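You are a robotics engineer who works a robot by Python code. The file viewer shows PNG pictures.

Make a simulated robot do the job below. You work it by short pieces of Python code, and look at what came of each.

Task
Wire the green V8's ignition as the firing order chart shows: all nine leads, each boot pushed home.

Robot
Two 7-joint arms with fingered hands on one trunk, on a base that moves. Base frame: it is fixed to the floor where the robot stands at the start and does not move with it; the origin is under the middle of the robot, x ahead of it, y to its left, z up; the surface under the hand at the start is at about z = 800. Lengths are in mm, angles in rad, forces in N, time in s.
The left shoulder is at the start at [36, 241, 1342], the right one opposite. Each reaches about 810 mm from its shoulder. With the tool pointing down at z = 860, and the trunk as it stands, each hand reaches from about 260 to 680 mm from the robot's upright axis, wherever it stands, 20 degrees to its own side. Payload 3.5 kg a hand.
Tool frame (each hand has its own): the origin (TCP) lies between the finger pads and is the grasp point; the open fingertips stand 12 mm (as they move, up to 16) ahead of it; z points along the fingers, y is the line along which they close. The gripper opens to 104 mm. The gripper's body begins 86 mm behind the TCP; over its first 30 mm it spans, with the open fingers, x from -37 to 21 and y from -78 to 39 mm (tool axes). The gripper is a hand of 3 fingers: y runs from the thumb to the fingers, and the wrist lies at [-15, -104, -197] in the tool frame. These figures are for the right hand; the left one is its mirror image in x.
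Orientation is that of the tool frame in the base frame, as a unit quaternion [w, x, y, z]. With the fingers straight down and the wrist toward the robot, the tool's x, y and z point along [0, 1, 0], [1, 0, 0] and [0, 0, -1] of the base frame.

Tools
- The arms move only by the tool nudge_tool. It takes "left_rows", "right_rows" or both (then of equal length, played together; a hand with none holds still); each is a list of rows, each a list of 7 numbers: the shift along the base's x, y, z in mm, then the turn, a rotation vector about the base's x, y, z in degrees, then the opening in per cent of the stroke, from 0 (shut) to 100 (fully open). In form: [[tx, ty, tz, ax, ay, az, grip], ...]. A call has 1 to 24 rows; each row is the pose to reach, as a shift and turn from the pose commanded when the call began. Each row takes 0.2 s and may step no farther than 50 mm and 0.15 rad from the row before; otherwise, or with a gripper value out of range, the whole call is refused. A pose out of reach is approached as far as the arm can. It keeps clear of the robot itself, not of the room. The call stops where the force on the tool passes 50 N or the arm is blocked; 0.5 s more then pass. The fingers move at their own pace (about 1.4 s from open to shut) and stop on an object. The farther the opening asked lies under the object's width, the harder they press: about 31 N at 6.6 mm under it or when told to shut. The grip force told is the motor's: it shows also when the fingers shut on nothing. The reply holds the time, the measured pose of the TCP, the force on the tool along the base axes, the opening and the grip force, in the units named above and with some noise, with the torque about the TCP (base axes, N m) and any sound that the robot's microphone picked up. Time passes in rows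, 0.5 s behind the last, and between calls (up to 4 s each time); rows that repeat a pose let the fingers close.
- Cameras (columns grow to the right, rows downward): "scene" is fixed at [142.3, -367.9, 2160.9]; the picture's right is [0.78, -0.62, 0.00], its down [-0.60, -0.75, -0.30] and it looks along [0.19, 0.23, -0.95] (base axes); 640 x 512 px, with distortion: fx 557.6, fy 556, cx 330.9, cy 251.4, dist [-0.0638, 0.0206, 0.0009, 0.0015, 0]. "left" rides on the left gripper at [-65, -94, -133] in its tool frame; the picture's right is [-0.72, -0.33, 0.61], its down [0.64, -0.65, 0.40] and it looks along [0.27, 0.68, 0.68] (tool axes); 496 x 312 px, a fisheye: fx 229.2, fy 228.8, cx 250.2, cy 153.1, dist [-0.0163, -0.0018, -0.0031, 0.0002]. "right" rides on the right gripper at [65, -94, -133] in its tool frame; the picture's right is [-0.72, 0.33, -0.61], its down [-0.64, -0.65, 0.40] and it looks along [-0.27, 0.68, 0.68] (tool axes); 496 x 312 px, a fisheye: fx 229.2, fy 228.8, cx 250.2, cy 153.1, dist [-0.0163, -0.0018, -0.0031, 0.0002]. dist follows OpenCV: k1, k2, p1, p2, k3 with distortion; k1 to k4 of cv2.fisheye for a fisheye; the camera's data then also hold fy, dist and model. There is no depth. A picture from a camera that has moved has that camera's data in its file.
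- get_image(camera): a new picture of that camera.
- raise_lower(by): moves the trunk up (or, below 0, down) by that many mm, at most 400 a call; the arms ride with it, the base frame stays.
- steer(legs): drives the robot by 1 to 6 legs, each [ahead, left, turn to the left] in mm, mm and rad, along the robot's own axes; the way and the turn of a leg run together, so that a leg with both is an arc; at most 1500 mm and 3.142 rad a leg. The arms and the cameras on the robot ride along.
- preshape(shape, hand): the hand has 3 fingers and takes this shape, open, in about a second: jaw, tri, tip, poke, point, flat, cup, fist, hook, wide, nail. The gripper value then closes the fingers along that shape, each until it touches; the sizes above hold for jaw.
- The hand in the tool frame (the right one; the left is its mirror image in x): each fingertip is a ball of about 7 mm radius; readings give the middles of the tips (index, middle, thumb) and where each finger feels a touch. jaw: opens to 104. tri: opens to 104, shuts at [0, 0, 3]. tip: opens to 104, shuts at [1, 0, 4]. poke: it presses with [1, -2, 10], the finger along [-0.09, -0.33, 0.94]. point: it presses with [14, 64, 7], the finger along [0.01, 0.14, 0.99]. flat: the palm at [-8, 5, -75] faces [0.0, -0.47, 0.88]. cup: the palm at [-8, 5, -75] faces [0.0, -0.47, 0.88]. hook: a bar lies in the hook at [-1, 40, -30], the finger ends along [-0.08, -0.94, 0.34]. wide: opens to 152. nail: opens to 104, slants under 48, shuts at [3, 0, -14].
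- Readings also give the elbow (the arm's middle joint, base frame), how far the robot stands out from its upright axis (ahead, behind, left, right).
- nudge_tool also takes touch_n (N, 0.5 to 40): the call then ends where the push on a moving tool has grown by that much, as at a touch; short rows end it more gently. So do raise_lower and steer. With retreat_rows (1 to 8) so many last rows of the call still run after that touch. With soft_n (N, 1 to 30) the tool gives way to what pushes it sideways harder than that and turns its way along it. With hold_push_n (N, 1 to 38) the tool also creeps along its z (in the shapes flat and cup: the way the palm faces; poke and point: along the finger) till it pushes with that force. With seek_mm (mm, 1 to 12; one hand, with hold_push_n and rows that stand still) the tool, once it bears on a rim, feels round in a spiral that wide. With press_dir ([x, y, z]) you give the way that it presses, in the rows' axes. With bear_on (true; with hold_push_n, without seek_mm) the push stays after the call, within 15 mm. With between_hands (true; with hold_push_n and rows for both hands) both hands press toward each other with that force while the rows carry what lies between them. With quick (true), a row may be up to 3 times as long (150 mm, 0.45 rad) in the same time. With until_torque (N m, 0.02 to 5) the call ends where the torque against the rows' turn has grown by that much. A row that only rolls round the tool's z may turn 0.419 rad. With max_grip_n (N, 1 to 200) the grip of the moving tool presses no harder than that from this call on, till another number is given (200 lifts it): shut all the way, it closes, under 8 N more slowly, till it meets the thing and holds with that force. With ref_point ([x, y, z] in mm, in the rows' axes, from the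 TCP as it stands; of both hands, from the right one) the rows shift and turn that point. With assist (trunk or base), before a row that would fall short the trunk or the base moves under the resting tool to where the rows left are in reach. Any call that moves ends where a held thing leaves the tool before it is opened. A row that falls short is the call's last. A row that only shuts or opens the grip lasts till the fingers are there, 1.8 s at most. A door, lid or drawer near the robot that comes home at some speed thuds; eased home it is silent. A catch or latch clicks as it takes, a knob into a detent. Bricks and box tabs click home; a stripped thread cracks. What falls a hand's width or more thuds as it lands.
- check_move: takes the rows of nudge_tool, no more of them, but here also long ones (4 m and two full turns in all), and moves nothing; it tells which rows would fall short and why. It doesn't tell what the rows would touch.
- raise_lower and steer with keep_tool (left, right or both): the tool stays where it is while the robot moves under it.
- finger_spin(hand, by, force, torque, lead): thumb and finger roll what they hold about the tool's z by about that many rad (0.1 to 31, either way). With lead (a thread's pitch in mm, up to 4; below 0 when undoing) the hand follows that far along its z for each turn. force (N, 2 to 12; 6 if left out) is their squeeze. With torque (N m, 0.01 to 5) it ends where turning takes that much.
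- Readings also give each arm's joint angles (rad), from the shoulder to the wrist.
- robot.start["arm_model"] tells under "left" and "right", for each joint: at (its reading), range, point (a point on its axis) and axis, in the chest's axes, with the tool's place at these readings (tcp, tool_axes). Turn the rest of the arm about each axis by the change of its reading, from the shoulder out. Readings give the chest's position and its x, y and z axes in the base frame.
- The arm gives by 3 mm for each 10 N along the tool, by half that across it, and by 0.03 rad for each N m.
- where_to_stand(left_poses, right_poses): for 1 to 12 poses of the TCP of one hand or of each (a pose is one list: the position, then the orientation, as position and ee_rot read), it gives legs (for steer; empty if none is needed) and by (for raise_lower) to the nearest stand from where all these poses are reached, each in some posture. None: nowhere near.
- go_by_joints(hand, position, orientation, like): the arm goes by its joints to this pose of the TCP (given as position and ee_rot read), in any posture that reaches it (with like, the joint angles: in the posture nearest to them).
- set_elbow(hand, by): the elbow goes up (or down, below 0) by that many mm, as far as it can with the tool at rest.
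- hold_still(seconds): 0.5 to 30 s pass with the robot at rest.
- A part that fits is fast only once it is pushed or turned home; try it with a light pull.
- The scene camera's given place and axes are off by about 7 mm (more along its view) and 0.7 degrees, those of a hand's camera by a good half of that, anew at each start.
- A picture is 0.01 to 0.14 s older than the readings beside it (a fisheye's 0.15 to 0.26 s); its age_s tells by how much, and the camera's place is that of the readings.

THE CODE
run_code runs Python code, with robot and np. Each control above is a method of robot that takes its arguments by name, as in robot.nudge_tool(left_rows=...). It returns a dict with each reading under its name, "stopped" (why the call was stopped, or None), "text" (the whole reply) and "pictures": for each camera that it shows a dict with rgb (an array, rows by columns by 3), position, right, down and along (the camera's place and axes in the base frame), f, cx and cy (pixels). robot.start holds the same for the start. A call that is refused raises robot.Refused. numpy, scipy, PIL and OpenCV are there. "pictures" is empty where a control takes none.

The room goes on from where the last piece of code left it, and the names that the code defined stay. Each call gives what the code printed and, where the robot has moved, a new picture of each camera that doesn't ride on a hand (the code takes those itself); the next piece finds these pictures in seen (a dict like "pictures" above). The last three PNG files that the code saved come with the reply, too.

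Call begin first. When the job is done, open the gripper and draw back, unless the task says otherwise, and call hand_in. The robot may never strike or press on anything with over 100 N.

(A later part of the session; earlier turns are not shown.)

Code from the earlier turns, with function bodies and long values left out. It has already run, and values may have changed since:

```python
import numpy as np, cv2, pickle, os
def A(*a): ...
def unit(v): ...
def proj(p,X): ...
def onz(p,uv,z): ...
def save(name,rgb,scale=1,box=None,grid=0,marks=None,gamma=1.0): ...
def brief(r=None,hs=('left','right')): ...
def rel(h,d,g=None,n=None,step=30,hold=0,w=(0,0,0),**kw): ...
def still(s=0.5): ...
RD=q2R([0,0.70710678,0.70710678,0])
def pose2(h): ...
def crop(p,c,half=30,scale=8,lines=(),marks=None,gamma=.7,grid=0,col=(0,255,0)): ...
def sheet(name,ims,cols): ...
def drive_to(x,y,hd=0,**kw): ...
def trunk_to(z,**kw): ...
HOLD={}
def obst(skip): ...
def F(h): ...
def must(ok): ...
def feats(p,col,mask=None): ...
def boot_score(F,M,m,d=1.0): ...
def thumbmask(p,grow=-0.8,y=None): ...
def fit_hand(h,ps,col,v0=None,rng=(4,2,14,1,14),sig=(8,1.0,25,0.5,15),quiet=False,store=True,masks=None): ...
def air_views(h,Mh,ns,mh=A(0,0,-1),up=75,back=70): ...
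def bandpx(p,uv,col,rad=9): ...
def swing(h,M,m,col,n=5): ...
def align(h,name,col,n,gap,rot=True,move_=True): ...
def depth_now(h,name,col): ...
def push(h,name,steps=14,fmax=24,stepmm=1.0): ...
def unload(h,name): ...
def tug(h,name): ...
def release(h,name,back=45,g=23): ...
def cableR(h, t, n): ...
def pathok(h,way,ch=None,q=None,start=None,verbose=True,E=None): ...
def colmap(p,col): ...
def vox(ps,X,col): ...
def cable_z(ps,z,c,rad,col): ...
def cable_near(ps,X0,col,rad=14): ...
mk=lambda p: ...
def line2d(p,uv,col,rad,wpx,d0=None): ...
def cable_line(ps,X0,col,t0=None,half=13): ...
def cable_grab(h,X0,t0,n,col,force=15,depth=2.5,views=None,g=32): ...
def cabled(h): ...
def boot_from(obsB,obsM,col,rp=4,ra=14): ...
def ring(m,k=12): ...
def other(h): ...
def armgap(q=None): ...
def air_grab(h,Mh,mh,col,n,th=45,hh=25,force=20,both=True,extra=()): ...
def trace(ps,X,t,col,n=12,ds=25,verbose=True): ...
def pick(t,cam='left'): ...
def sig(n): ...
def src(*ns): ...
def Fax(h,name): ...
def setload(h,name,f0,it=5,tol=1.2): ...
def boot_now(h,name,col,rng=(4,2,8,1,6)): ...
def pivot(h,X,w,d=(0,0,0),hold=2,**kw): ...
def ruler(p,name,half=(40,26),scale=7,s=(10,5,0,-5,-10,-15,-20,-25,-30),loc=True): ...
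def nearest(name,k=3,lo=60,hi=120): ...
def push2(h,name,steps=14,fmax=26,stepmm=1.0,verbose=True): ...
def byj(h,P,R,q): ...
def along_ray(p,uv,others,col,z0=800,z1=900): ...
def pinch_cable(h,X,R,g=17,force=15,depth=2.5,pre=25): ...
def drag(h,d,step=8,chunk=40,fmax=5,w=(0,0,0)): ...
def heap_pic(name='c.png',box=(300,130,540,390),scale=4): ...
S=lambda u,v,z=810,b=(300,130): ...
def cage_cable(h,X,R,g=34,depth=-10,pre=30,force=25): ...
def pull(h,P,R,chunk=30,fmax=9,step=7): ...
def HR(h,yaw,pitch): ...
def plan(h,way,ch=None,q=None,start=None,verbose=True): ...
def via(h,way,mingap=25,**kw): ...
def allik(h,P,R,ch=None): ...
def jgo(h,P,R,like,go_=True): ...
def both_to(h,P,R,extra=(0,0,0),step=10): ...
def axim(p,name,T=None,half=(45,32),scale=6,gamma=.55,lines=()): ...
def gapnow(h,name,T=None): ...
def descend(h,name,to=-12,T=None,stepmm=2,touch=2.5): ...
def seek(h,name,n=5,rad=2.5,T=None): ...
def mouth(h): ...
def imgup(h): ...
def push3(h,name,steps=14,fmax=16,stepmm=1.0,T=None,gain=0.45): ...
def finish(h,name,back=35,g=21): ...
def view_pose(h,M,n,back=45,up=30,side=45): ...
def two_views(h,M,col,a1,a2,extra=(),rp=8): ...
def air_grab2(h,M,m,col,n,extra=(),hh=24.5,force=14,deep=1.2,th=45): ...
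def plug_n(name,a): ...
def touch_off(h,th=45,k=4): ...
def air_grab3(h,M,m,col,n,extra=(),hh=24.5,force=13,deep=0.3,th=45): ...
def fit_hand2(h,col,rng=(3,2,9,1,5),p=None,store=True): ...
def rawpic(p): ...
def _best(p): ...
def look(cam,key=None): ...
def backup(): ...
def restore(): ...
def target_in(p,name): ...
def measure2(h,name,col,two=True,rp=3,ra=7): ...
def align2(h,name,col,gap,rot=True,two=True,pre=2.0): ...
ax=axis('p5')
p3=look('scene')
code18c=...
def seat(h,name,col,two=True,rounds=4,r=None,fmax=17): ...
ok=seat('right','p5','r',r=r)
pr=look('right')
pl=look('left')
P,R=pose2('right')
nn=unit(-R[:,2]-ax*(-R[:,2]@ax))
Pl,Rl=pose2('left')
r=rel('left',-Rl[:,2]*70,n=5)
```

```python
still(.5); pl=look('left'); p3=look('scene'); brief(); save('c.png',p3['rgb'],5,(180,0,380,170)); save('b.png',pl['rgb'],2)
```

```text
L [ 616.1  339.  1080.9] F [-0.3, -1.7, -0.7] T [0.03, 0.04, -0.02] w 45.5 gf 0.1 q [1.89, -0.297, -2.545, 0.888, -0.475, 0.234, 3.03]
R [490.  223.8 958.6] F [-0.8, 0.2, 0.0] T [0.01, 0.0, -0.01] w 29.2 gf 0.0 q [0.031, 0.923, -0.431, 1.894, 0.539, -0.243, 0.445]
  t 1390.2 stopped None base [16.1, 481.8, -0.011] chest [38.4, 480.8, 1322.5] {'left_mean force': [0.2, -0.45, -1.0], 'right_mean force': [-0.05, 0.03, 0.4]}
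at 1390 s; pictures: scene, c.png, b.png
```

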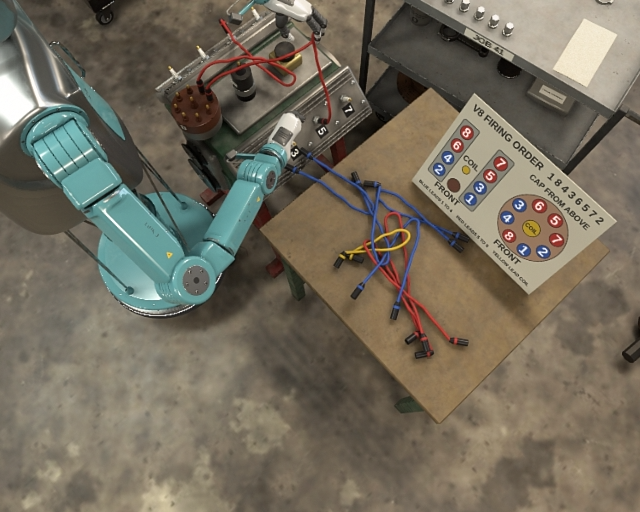

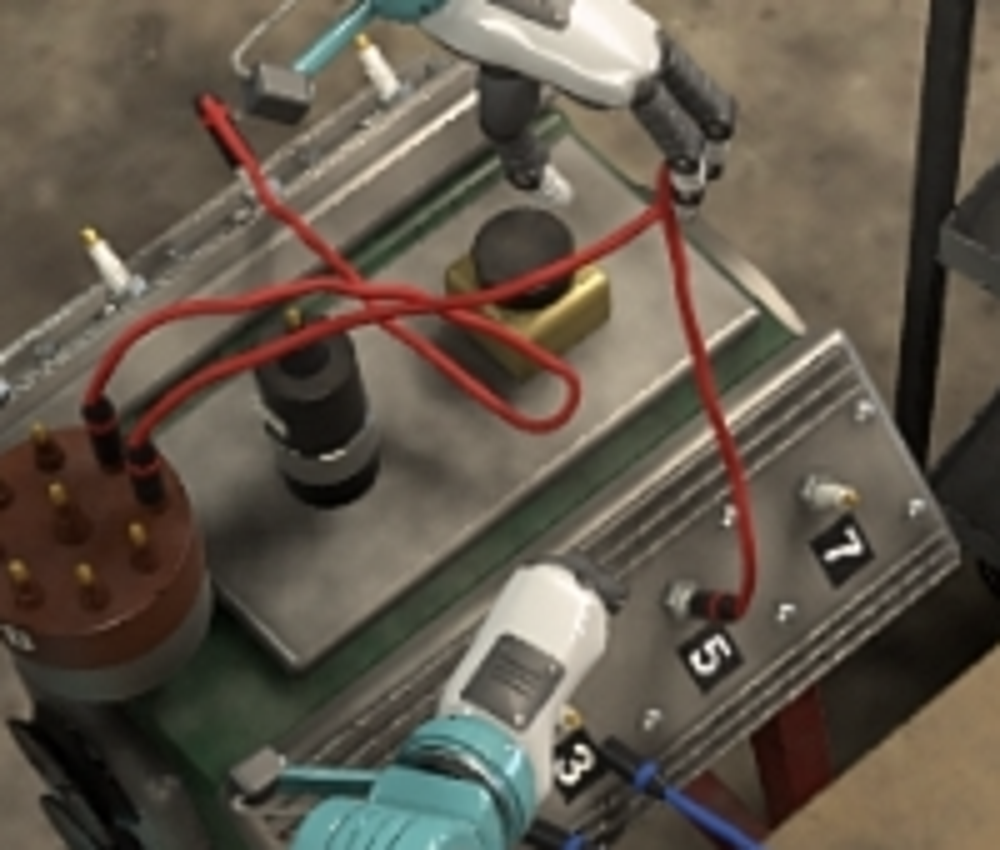

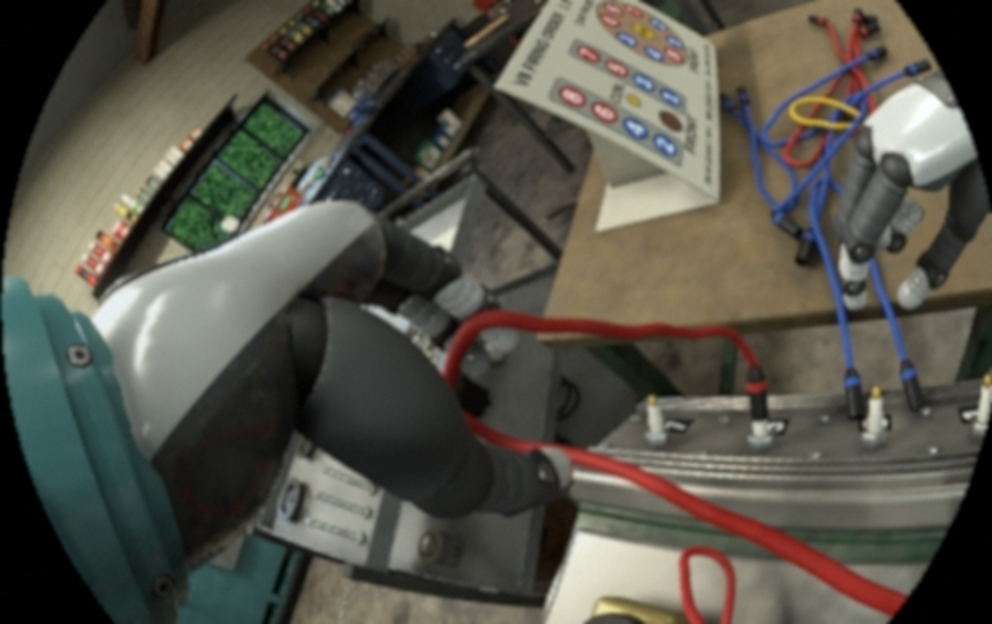

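```python
r=rel('left',(0,0,0),g=100,hold=3); print(r.get('heard'),F('left'))
still(.5); pa=look('left')
r=rel('left',(0,0,-30),n=4,hold=2); print(r.get('heard'),F('left'),pose2('left')[0])
still(.5); pl=look('left'); sheet('a.png',[crop(q,(270,180),(130,100),2) for q in (pa,pl)],2)
```

```text
None [-0.08 -0.14 -0.11]
None [-0.17 -0.15 -0.24] [ 616.76  340.06 1050.07]
at 1395 s; pictures: scene, a.png
```

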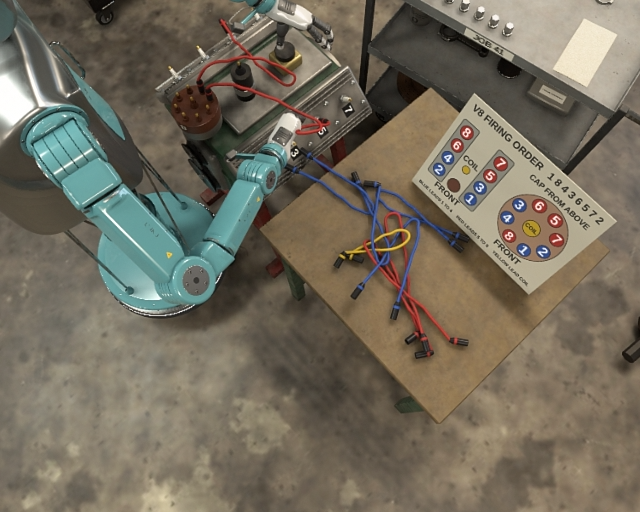

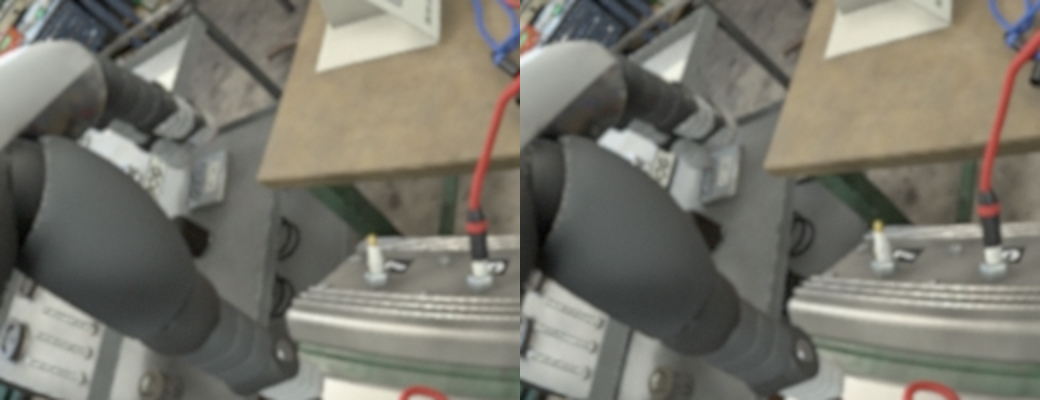

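```python
still(.3); pr0=look('right')
rel('left',(0,0,110),g=35,n=5)
P,R=pose2('right'); r=rel('right',(-55,-10,5),n=6,hold=1); print(F('right'))
still(.5); pr=look('right'); p3=look('scene'); save('c.png',p3['rgb'],5,(180,0,380,190)); sheet('a.png',[crop(q,(248,156),(248,156),1.2) for q in (pr0,pr)],2); brief()
```

```text
Traceback (most recent call last):
  File "code203", line 1, in <module>
    still(.3); pr0=look('right')
    ~~~~~^^^^
Refused: 0.3 is not a number from 0.5 to 30
at 1395 s; pictures: none, as the robot has not moved
```

```python
still(.5); pr0=look('right')
rel('left',(0,0,110),g=35,n=5)
P,R=pose2('right'); r=rel('right',(-55,-10,5),n=6,hold=1); print(F('right'))
still(.5); pr=look('right'); p3=look('scene'); save('c.png',p3['rgb'],5,(180,0,380,190)); sheet('a.png',[crop(q,(248,156),(248,156),1.2) for q in (pr0,pr)],2); brief()
```

```text
[0.8 1.2 0.1]
L [ 616.7  338.6 1159.7] F [0.4, 0.3, -0.2] T [0.02, -0.03, 0.0] w 35.2 gf 0.1 q [2.07, -0.29, -2.524, 0.923, -0.377, 0.342, 3.019]
R [434.5 213.1 963.4] F [1.2, 0.7, 0.1] T [-0.01, -0.02, 0.0] w 29.2 gf 0.1 q [-0.278, 0.96, -0.213, 2.054, 0.473, -0.211, 0.48]
  t 1399.7 stopped None base [16.1, 481.8, -0.011] chest [38.4, 480.9, 1322.5] {'left_mean force': [-0.11, -0.13, -0.42], 'right_mean force': [0.03, 0.2, 0.07]}
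at 1400 s; pictures: scene, c.png, a.png
```

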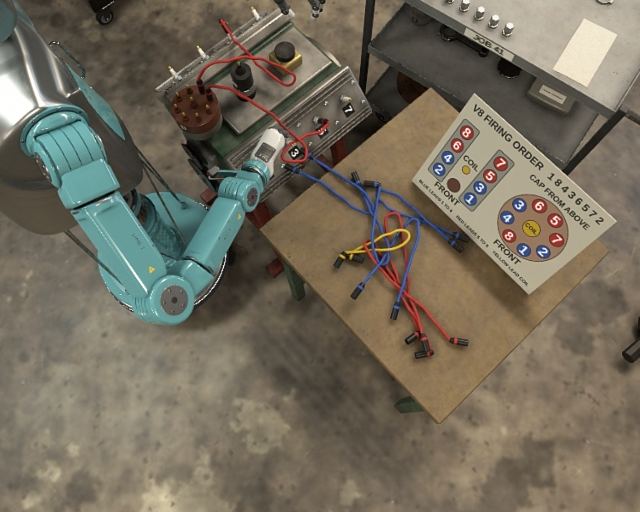

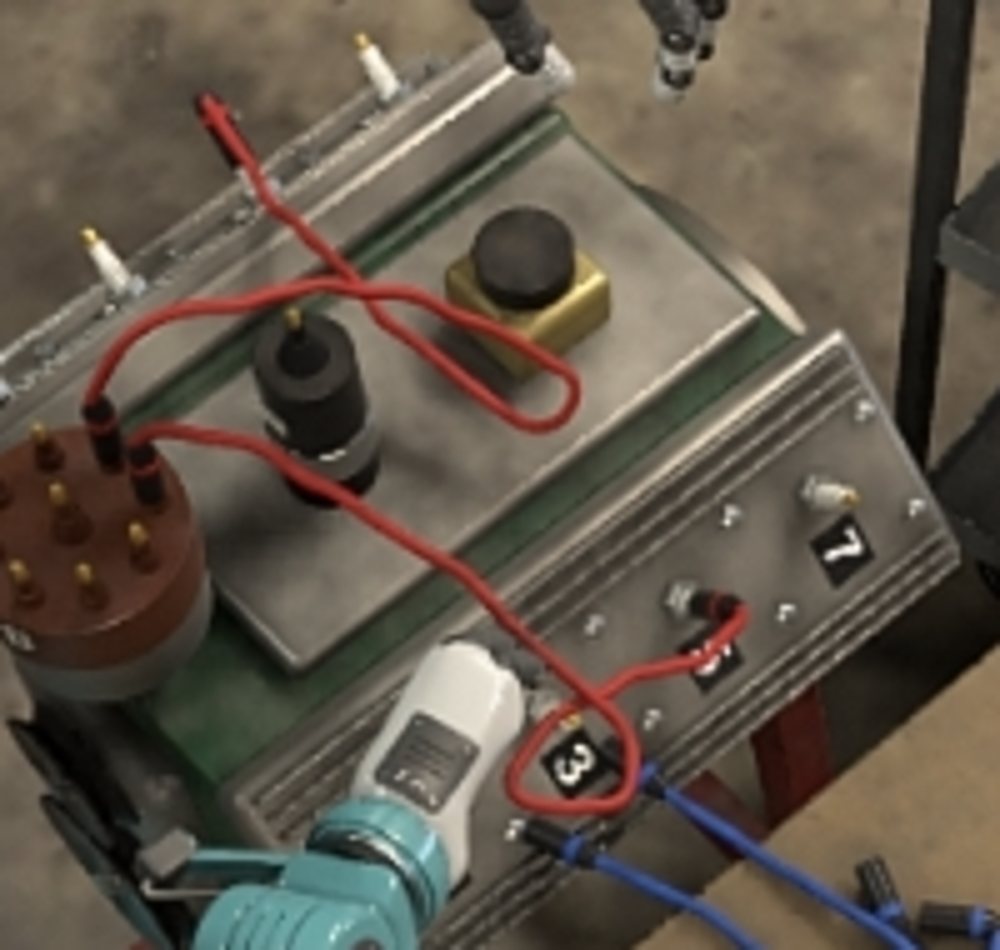

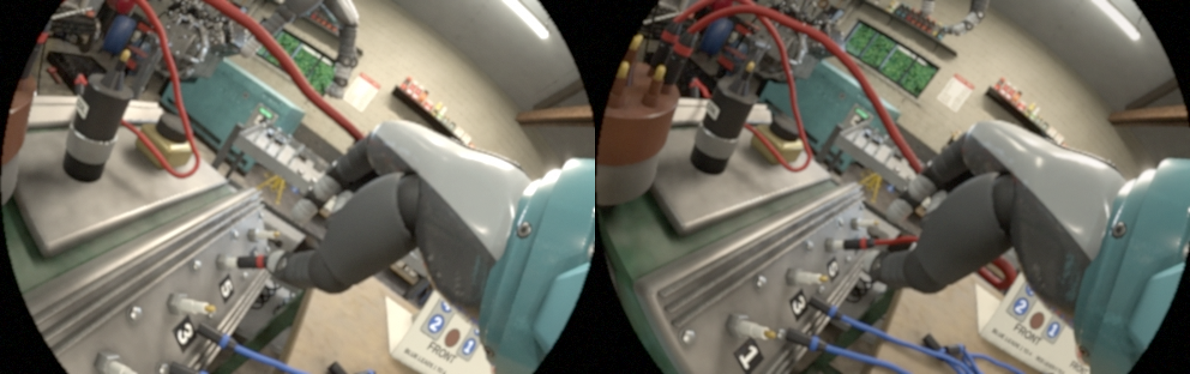

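```python
P,R=pose2('right')
via('right',[(P+A(-35,0,40),R)],step=12); print(F('right'))
trunk_to(1400); brief()
P,R=pose2('right'); via('right',[(A(420,200,1170),R)])
QN=A(1.0,1.0,-1.1,2.1,0.7,-1.3,1.0)
jgo('right',A(470,230,1150),RD,QN)
jgo('left',A(480,730,1170),RD,QN)
still(.5); p3=look('scene'); save('c.png',p3['rgb'],4,(150,0,540,390))
```

```text
right path: margin 0.26 clear 208 armgap 237 [-0.5  1.   0.   2.3  0.5 -0.3  0.5]
[-0.3  0.5  0.4]
L [ 615.   338.3 1234.8] F [0.7, 0.8, 0.0] T [0.01, 0.0, 0.02] w 35.2 gf 0.1 q [2.007, -0.314, -2.56, 0.838, -0.274, 0.38, 2.929]
R [ 400.   213.4 1080.2] F [1.0, -0.6, -0.6] T [-0.02, -0.05, 0.0] w 29.2 gf 0.0 q [-0.497, 0.979, -0.005, 2.225, 0.51, -0.274, 0.473]
  t 1402.6 stopped None base [16.2, 481.8, -0.011] chest [27.6, 481.8, 1397.7] {}
right path: margin 0.17 clear 283 armgap 189 [-0.5  1.2  0.3  2.3  0.7 -0.4  0.6]
right joint path clear 287 armgap 103 tcp box [ 418.  203. 1136.] [ 470.  256. 1169.]
[1.04, 1.04, -1.108, 2.155, 0.775, -1.361, 1.052]
left joint path clear 262 armgap 102 tcp box [ 480.  333. 1169.] [ 623.  730. 1236.]
[1.131, 1.056, -1.127, 2.149, 0.845, -1.381, 1.051]
at 1411 s; pictures: scene, c.png
```

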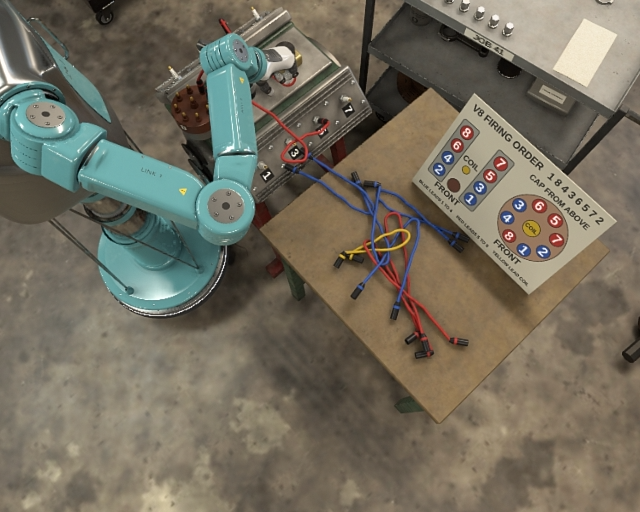

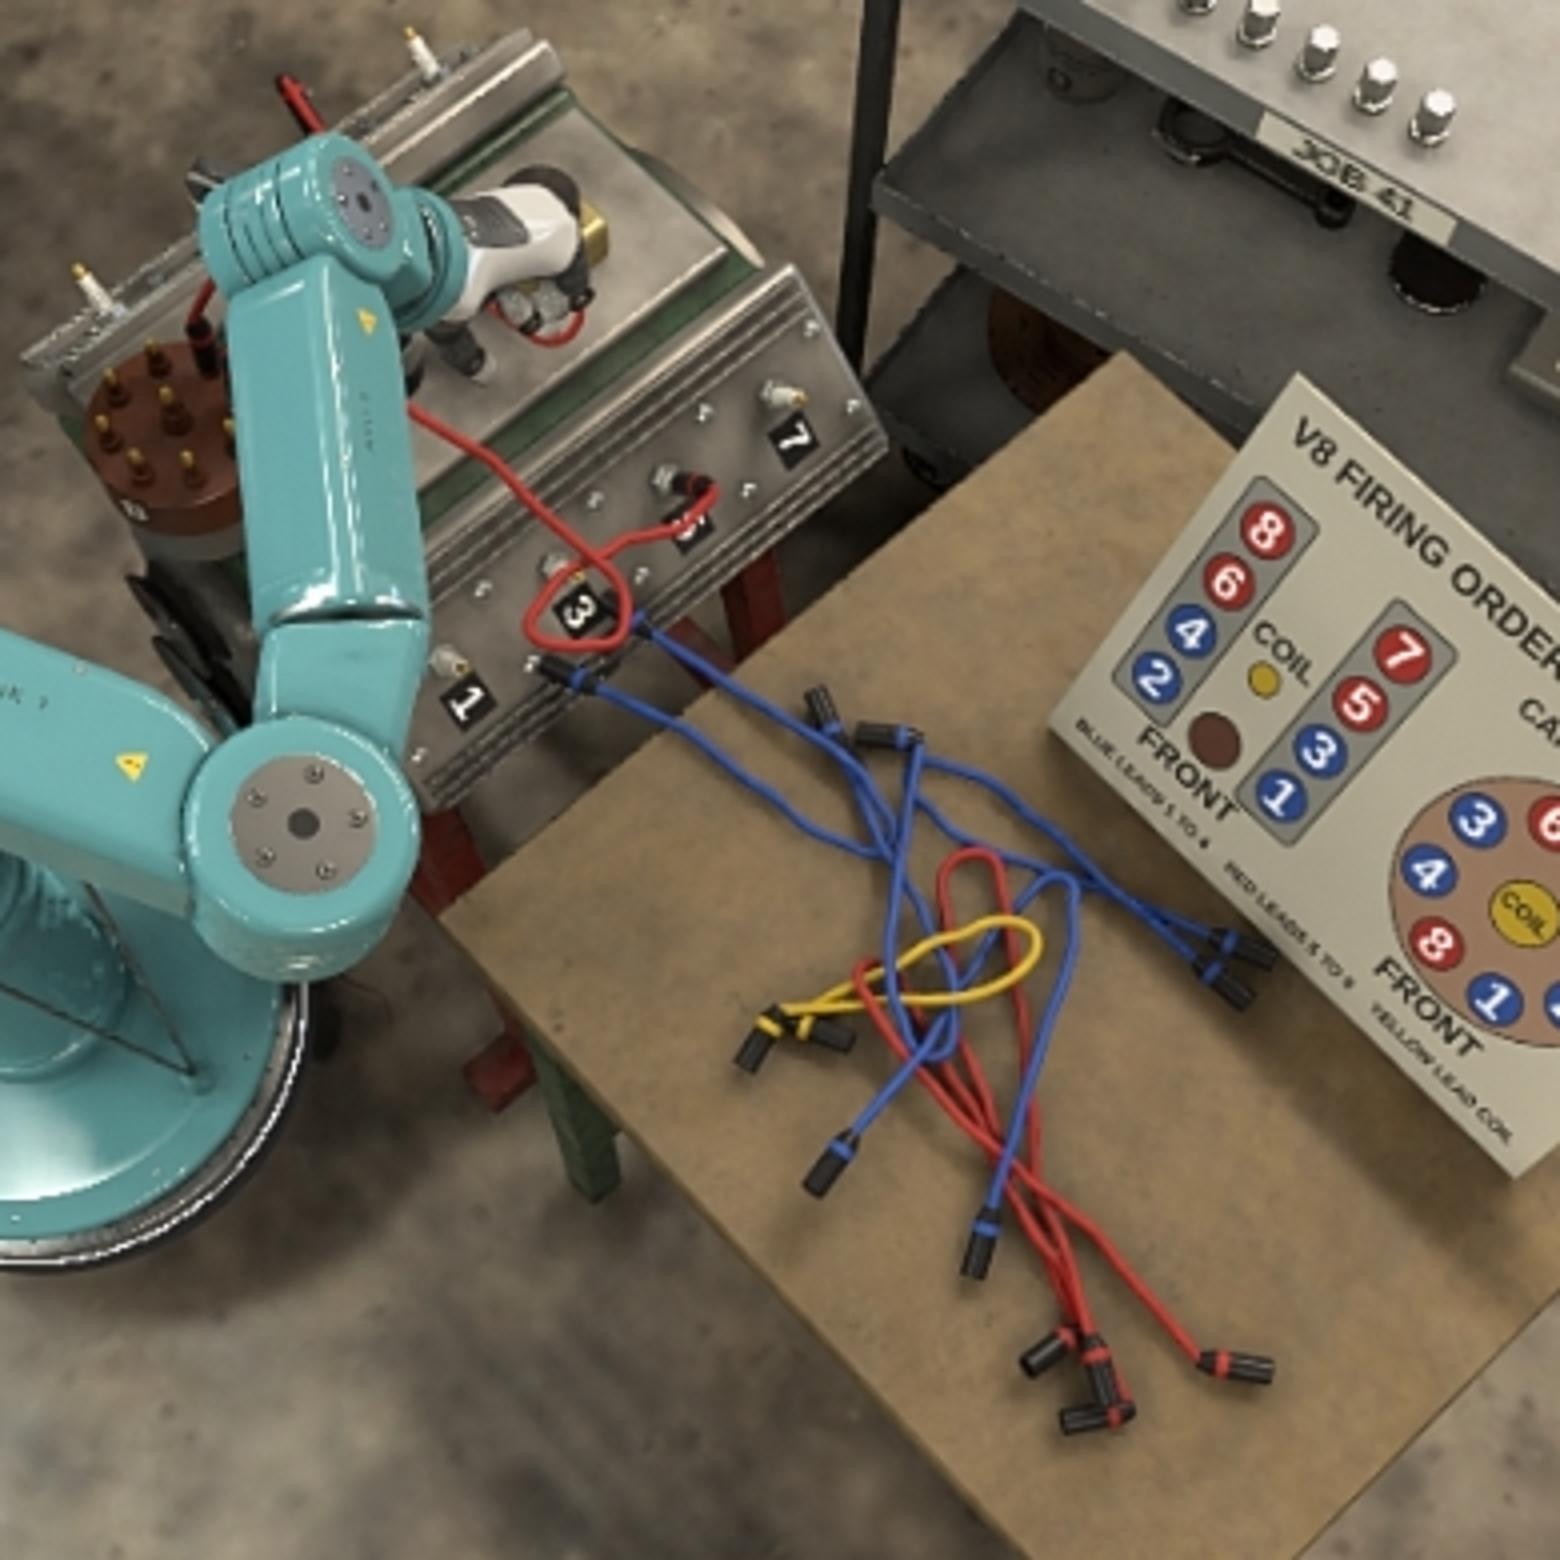

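```python
via('right',[(A(520,250,1130),HR('right',35,10))]); still(.5); e1_=look('right')
via('left',[(A(540,650,1130),HR('left',-35,10))]); still(.5); e2_=look('left')
save('b.png',e1_['rgb'],2); save('c.png',e2_['rgb'],2)
via('right',[(A(470,230,1150),RD)]); via('left',[(A(480,730,1170),RD)])
drive_to(10,-300)
p3=look('scene'); X0=onz(p3,A(150+1037/4,940/4),860); print(X0)
trunk_to(1300)
Rv=HR('left',-45,0)
via('left',[(X0+A(-10,70,110),Rv)]); still(.5); pa=look('left')
via('left',[(X0+A(55,-10,80),Rv)]); still(.5); pb=look('left')
sheet('a.png',[crop(q,proj(q,X0)[0],(100,80),3,marks=[proj(q,X0)[0]]) for q in (pa,pb)],2)
```

```text
right path: margin 0.42 clear 280 armgap 328 [ 1.   1.1 -1.2  1.9  1.1 -0.8  0.2]
left path: margin 0.44 clear 287 armgap 344 [ 1.1  0.9 -1.2  1.8  1.  -0.8  0.4]
right path: margin 0.35 clear 287 armgap 320 [ 1.1  1.  -1.1  2.2  0.8 -1.4  1.1]
left path: margin 0.37 clear 315 armgap 307 [ 1.1  1.1 -1.1  2.1  0.8 -1.4  1.1]
[ 560.99 -146.07  860.  ]
left path: margin 0.48 clear 201 armgap 335 [ 0.9  0.8 -0.9  1.5  1.3 -1.  -0.3]
left path: margin 0.85 clear 134 armgap 350 [ 1.   0.4 -0.9  1.1  1.1 -1.  -0.3]
at 1433 s; pictures: scene, b.png, c.png, a.png
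```

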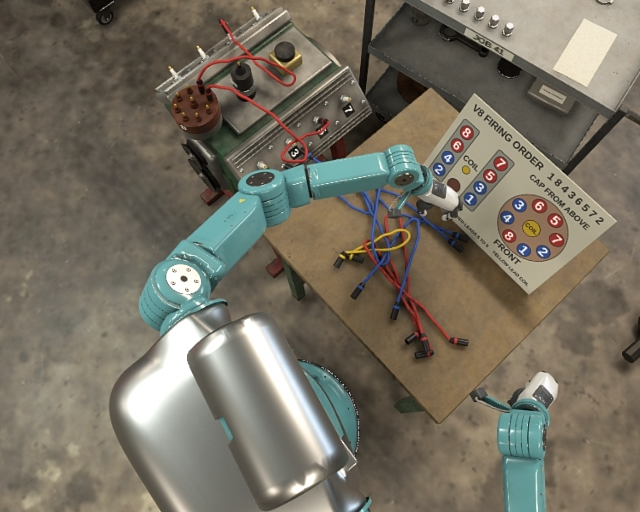

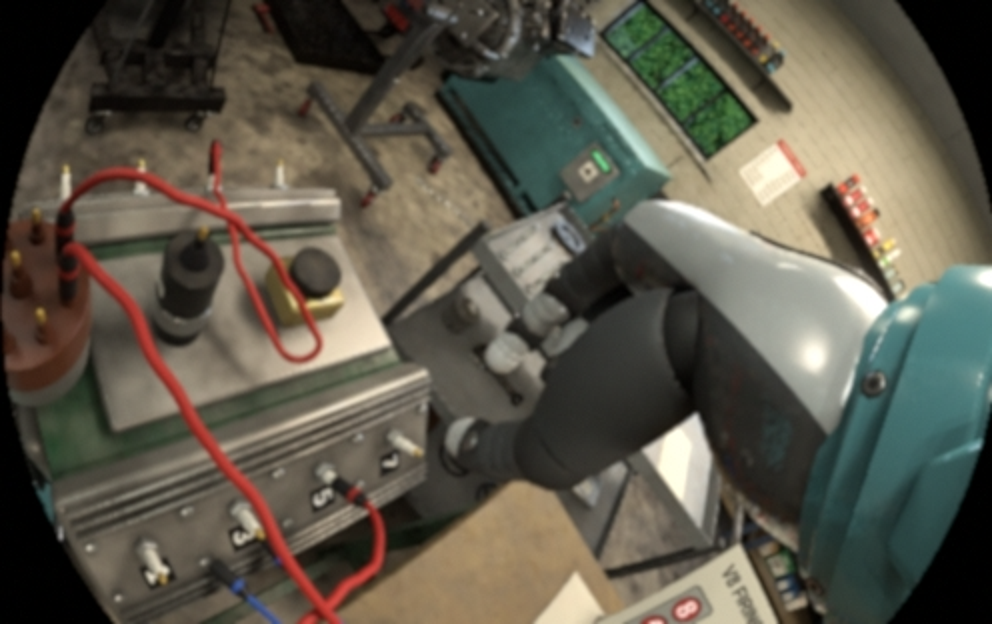

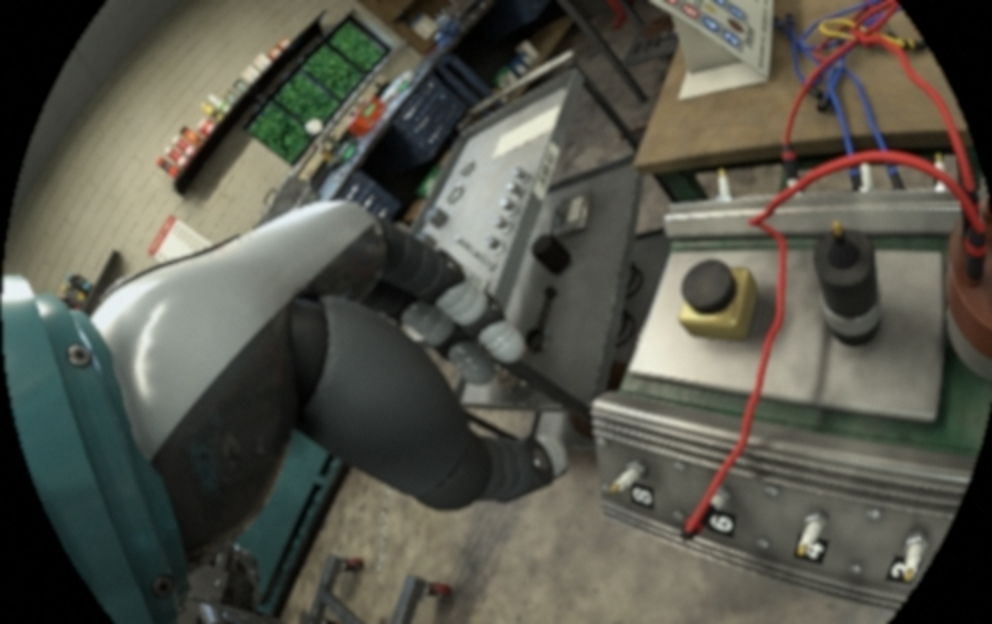

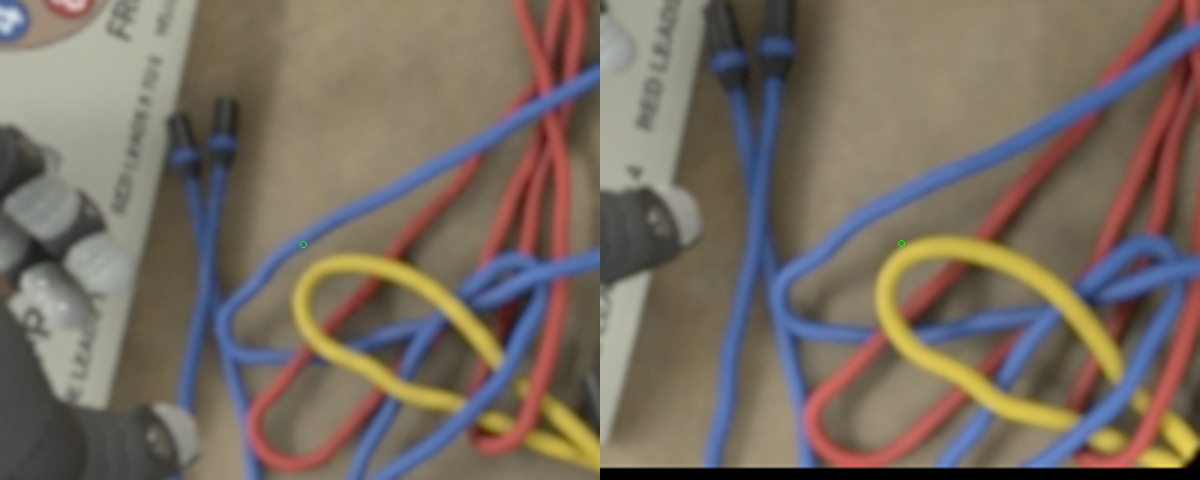

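```python
def uncrop(q,X0,half,scale,uv):
    c=proj(q,X0)[0]; return A(int(c[0]-half[0])+uv[0]/scale-.5,int(c[1]-half[1])+uv[1]/scale-.5)
for uv in [(450,300),(400,270),(360,262),(322,272),(303,300),(315,335),(350,358),(400,388)]:
    print(uv,along_ray(pa,uncrop(pa,X0,(100,80),3,uv),[pb,p3],'y',800,950))
for uv in [(85,188),(120,175),(160,186),(200,203),(235,220),(265,250),(100,275),(135,320),(175,385),(220,455),(270,530)]:
    print('red',uv,along_ray(e1_,A(uv)/2-.5,[e2_,p3],'r',900,1100))
```

```text
(450, 300) [array([ 504.8, -137.5,  824.5]), array([ 503.5, -135.9,  830. ]), array([ 482.3, -110.5,  917.5])]
(400, 270) [array([ 526.7, -146.5,  833. ])]
(360, 262) [array([ 544.9, -148.4,  835. ])]
(322, 272) [array([ 565. , -144.9,  828.5]), array([ 528.6, -119.9,  906.5])]
(303, 300) [array([ 564.6, -127.5,  842.5])]
(315, 335) [array([ 562.6, -116.3,  827. ])]
(350, 358) [array([ 543.5, -107.9,  828. ])]
(400, 388) [array([520.5, -99. , 822. ])]
red (85, 188) [array([ 391.3,  448.4, 1020.5])]
red (120, 175) [array([ 414.1,  443.7, 1035.5])]
red (160, 186) [array([ 441.1,  435.9, 1034. ])]
red (200, 203) [array([ 470.,  430., 1025.])]
red (235, 220) [array([538.4, 494.2, 930. ]), array([ 498.7,  426.6, 1012. ])]
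red (265, 250) [array([545.3, 439.5, 958. ]), array([530.8, 420.9, 984. ]), array([ 517.8,  404.1, 1007.5])]
red (100, 275) [array([ 399.6,  374.6, 1036.5])]
red (135, 320) [array([ 415.2,  344.7, 1041.5]), array([ 409.4,  322.8, 1082. ])]
red (175, 385) [array([ 428.8,  310.8, 1039. ]), array([ 424.5,  303. , 1060. ]), array([ 422.7,  299.9, 1068.5])]
red (220, 455) [array([ 442.1,  276.4, 1030. ]), array([ 436.6,  272.4, 1051. ])]
red (270, 530) [array([ 457.9,  236.5, 1006.5]), array([ 450.8,  236.4, 1030. ])]
at 1433 s; pictures: none, as the robot has not moved
```

```python
X0=A(567,-131,832); R=RD.copy()
via('left',[(X0+A(-55,70,50),R)],g=22); still(.5); pc=look('left')
via('left',[(X0+A(0,0,35),R)],g=22); still(.5); pd=look('left')
X,t,info=cable_line([pa,pb,pc,pd],X0,'y',A(0,-1.,0),half=7); print(X,t,info)
sheet('a.png',[crop(q,proj(q,X)[0],55,5,marks=[proj(q,X)[0]]) for q in (pc,pd)],2)
```

```text
left path: margin 0.75 clear 134 armgap 341 [ 0.6  0.8 -0.8  1.8  0.4 -1.1  0.9]
left path: margin 0.87 clear 119 armgap 301 [ 0.7  0.5 -0.9  1.5  0.3 -1.1  0.8]
[ 569.02 -130.97  833.49] [ 0.14 -0.98 -0.17] {'sc': [0.95, 0.95, 0.99, 0.73], 'cond': 0.15, 'res': array([-0.3,  0.1,  0. ,  0.2])}
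at 1439 s; pictures: scene, a.png
```

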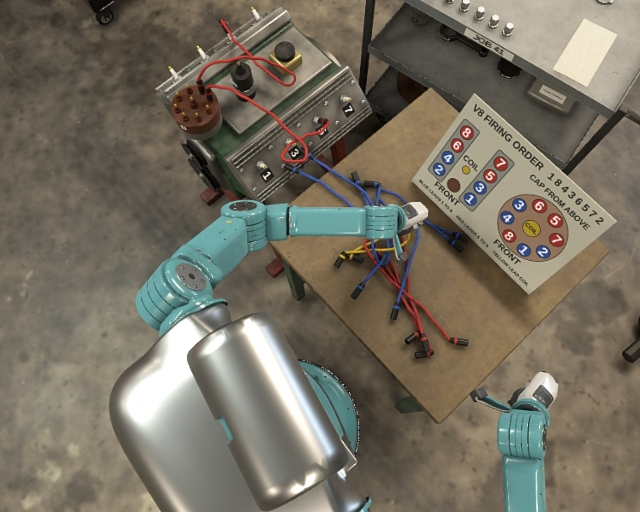

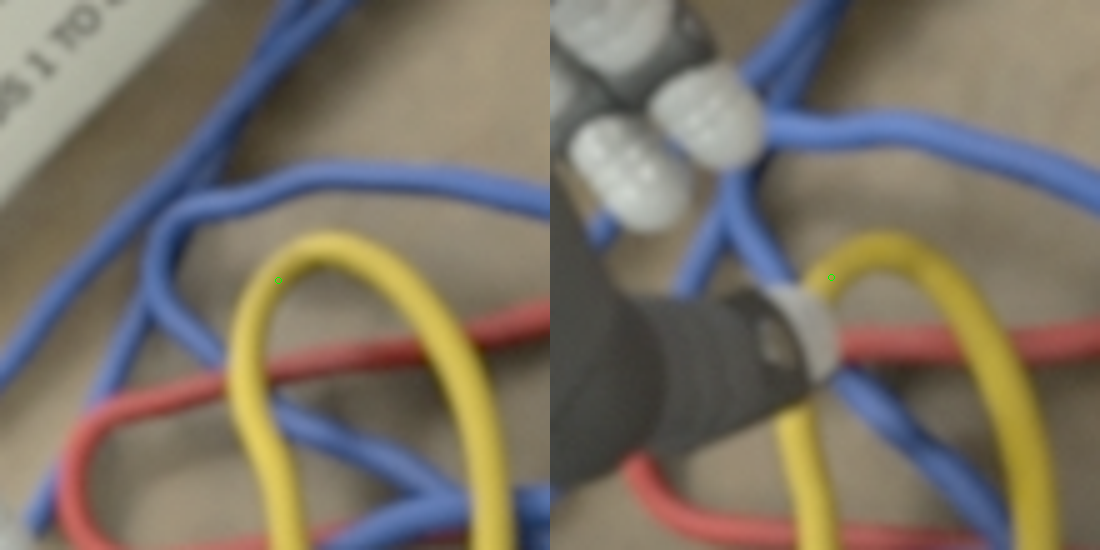

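```python
cage_cable('left',X,R,g=22,depth=-4,pre=22,force=22)
P0,R0=pose2('left')
pull('left',P0+A(15,0,40),R0,chunk=22,fmax=5)
still(.5); pl=look('left'); save('b.png',pl['rgb'],2); p3=heap_pic(box=(280,130,520,370))
```

```text
off aim [ 0.3 -0.5 -0.4] [0.4 0.1 0.6]
22 left w 0.2 gf 21.9 tips [[-6.0, 2.0, 3.9], [13.0, 1.7, 4.3], [0.7, -7.2, 4.0]] touch None
left tip spread 9.1 gf 21.9
[ 578. -133.  850.] [-0.5  0.2 -0.3] [ 0.1  0.2 -0. ] sp 10.8  103
[ 582. -133.  869.] [-0.3  0.  -0.6] [0.5 0.1 0.2] sp 10.8  122
at 1449 s; pictures: scene, a.png, b.png, c.png
```

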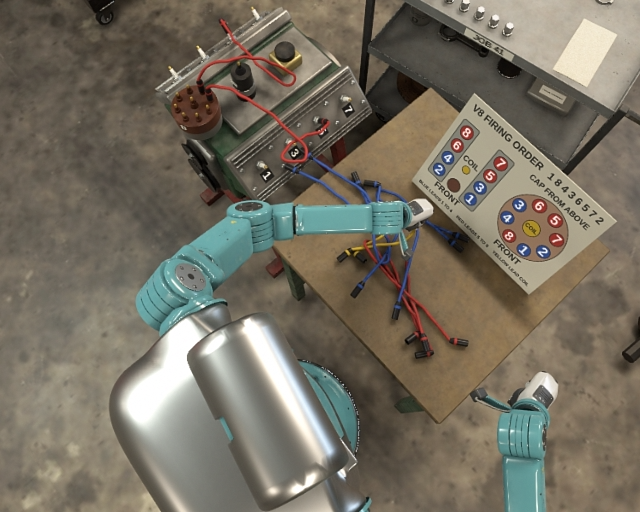

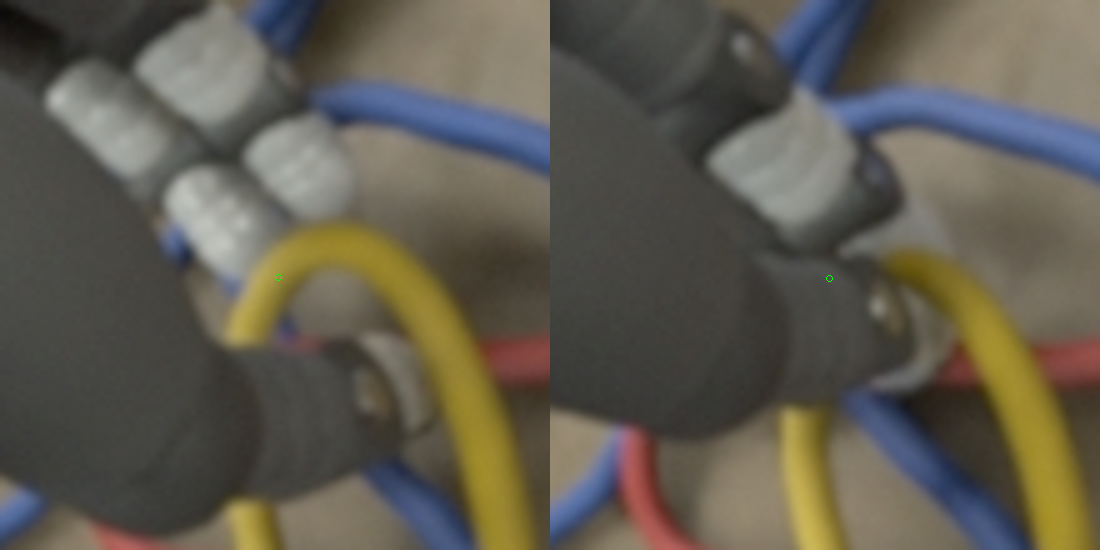

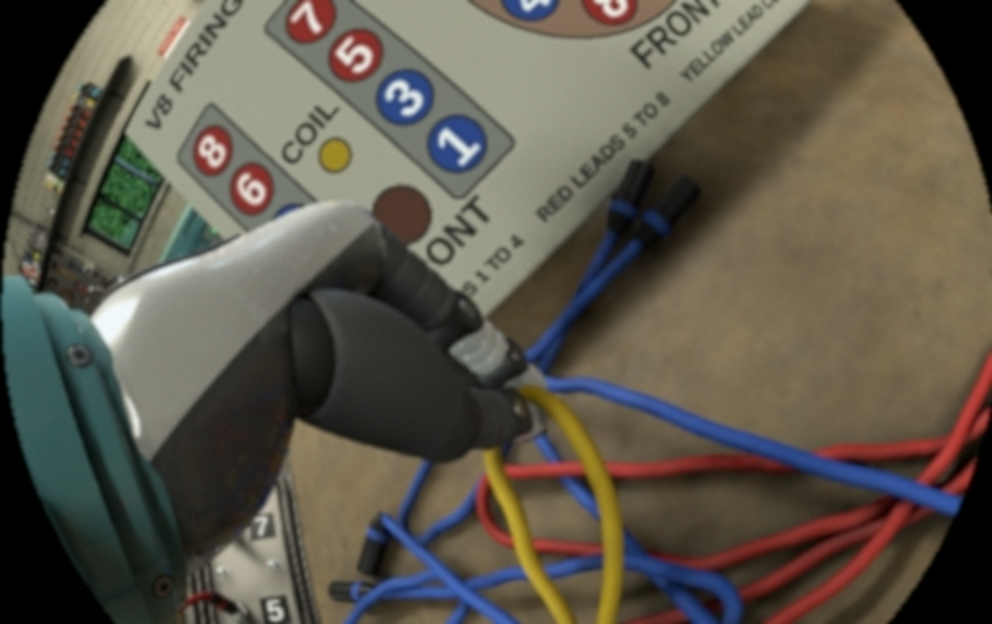

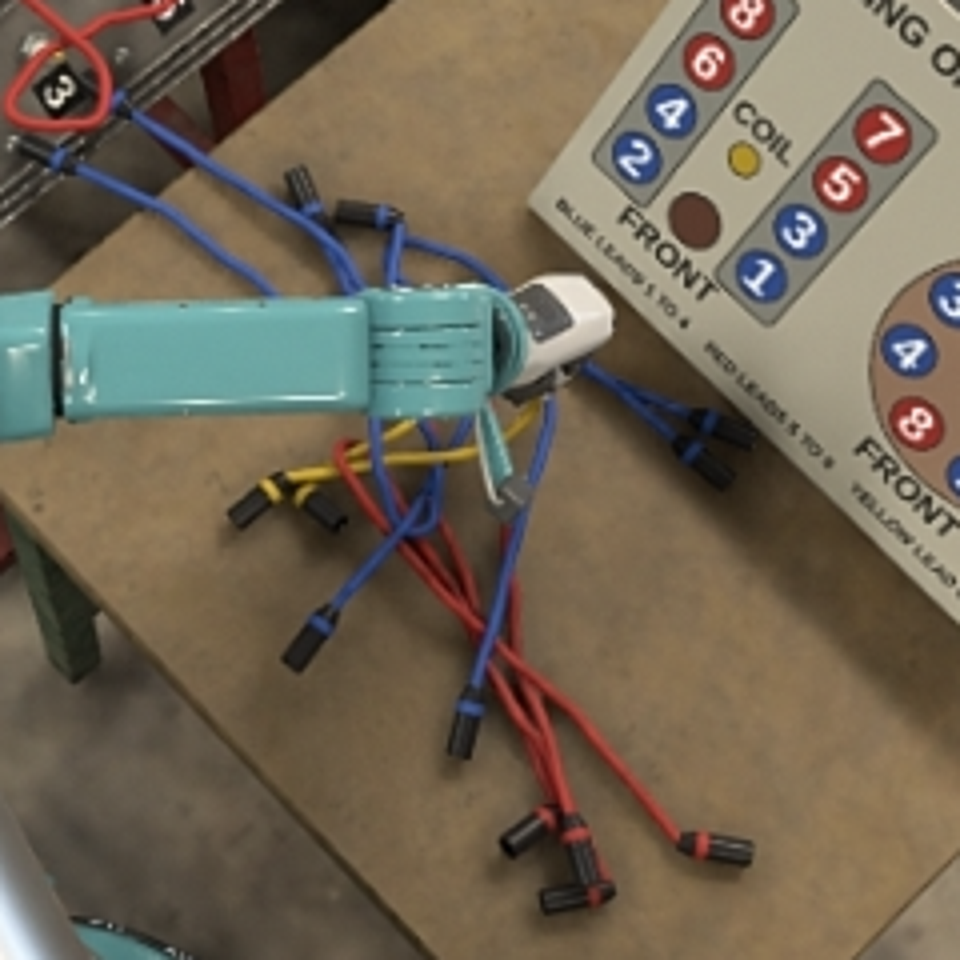

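```python
via('right',[(A(560,-400,960),RD)])
pull('left',A(655,-135,935),R0,chunk=25,fmax=5)
still(.5); pr=look('right'); save('b.png',pr['rgb'],2); p3=heap_pic(box=(280,130,520,370))
```

```text
right path: margin 0.40 clear 203 armgap 102 [ 1.   0.4 -1.1  1.6  0.4 -1.4  1. ]
  off right 4.2 mm 0.4 deg
[ 598. -133.  885.] [-0.2  0.  -0.4] [ 0.   0.2 -0. ] sp 10.8  117
[ 618. -135.  902.] [-0.1  0.  -0.3] [0.  0.1 0.3] sp 10.8  110
[ 638. -134.  918.] [-0.3 -0.1 -0.8] [ 0.4  0.2 -0.1] sp 10.8  100
[ 654. -133.  936.] [-0.4  0.2 -0.6] [ 0.3  0.1 -0.2] sp 10.8  95
at 1458 s; pictures: scene, b.png, c.png
```

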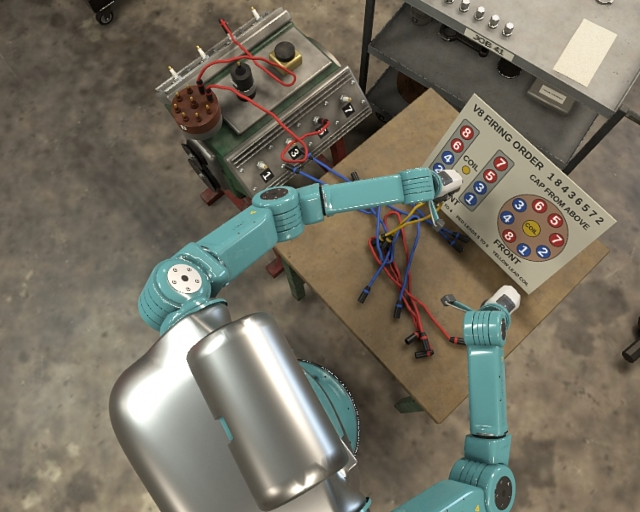

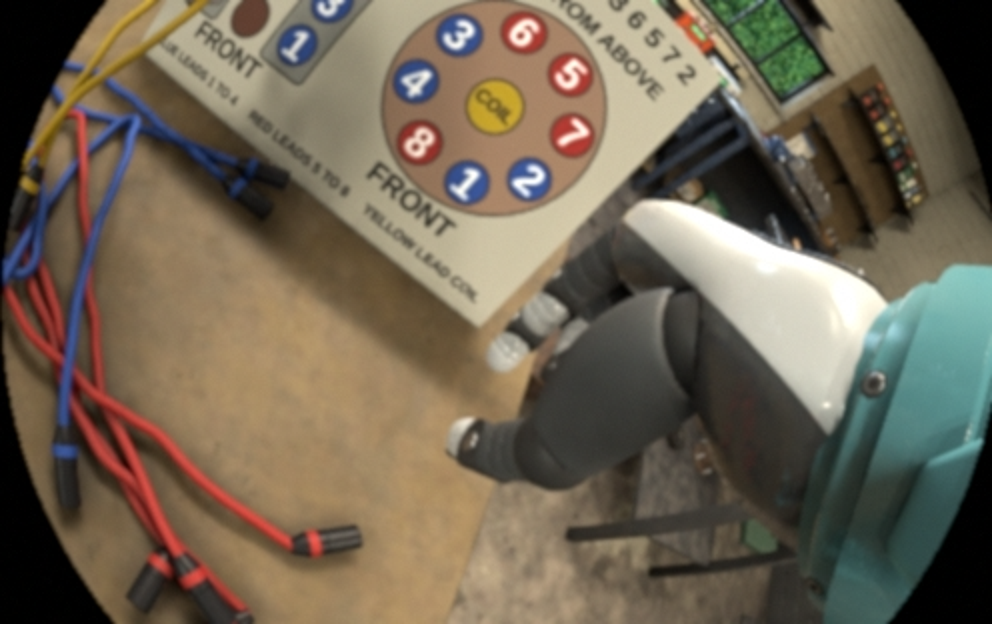

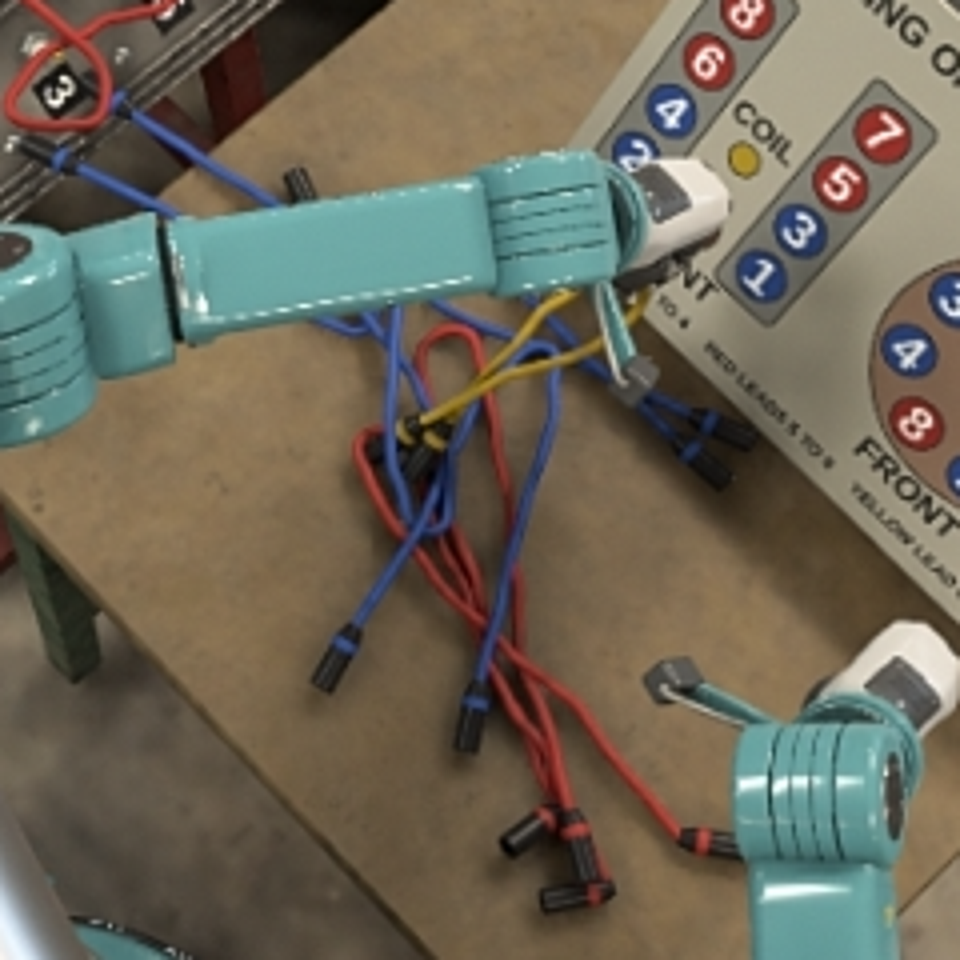

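```python
pull('left',A(655,-130,1000),R0,chunk=22,fmax=5)
pull('left',A(560,-120,1110),HR('left',-20,20),chunk=50,fmax=5,step=10)
still(1.5); pl=look('left'); save('b.png',pl['rgb'],2); p3=heap_pic(box=(280,130,520,370))
```

```text
[ 656. -132.  956.] [ 0.3  0.6 -0.3] [-0.3 -0.2 -0.3] sp 10.8  104
[ 655. -130.  979.] [ 0.   0.3 -0.2] [-0.2  0.6  0.3] sp 10.8  117
[ 654. -130. 1000.] [-0.2 -0.2 -0.1] [ 0.1 -0.1 -0.3] sp 10.8  127
[ 621. -127. 1037.] [-0.1 -0.2 -0.3] [-0.1 -0.2  0.2] sp 10.8  182
[ 591. -123. 1073.] [-0.2 -0.4 -0.9] [0.1 0.  0.4] sp 10.8  236
[ 560. -118. 1110.] [-0.1 -0.4 -0.5] [-0.  -0.   0.3] sp 9.8  275
at 1470 s; pictures: scene, b.png, c.png
```

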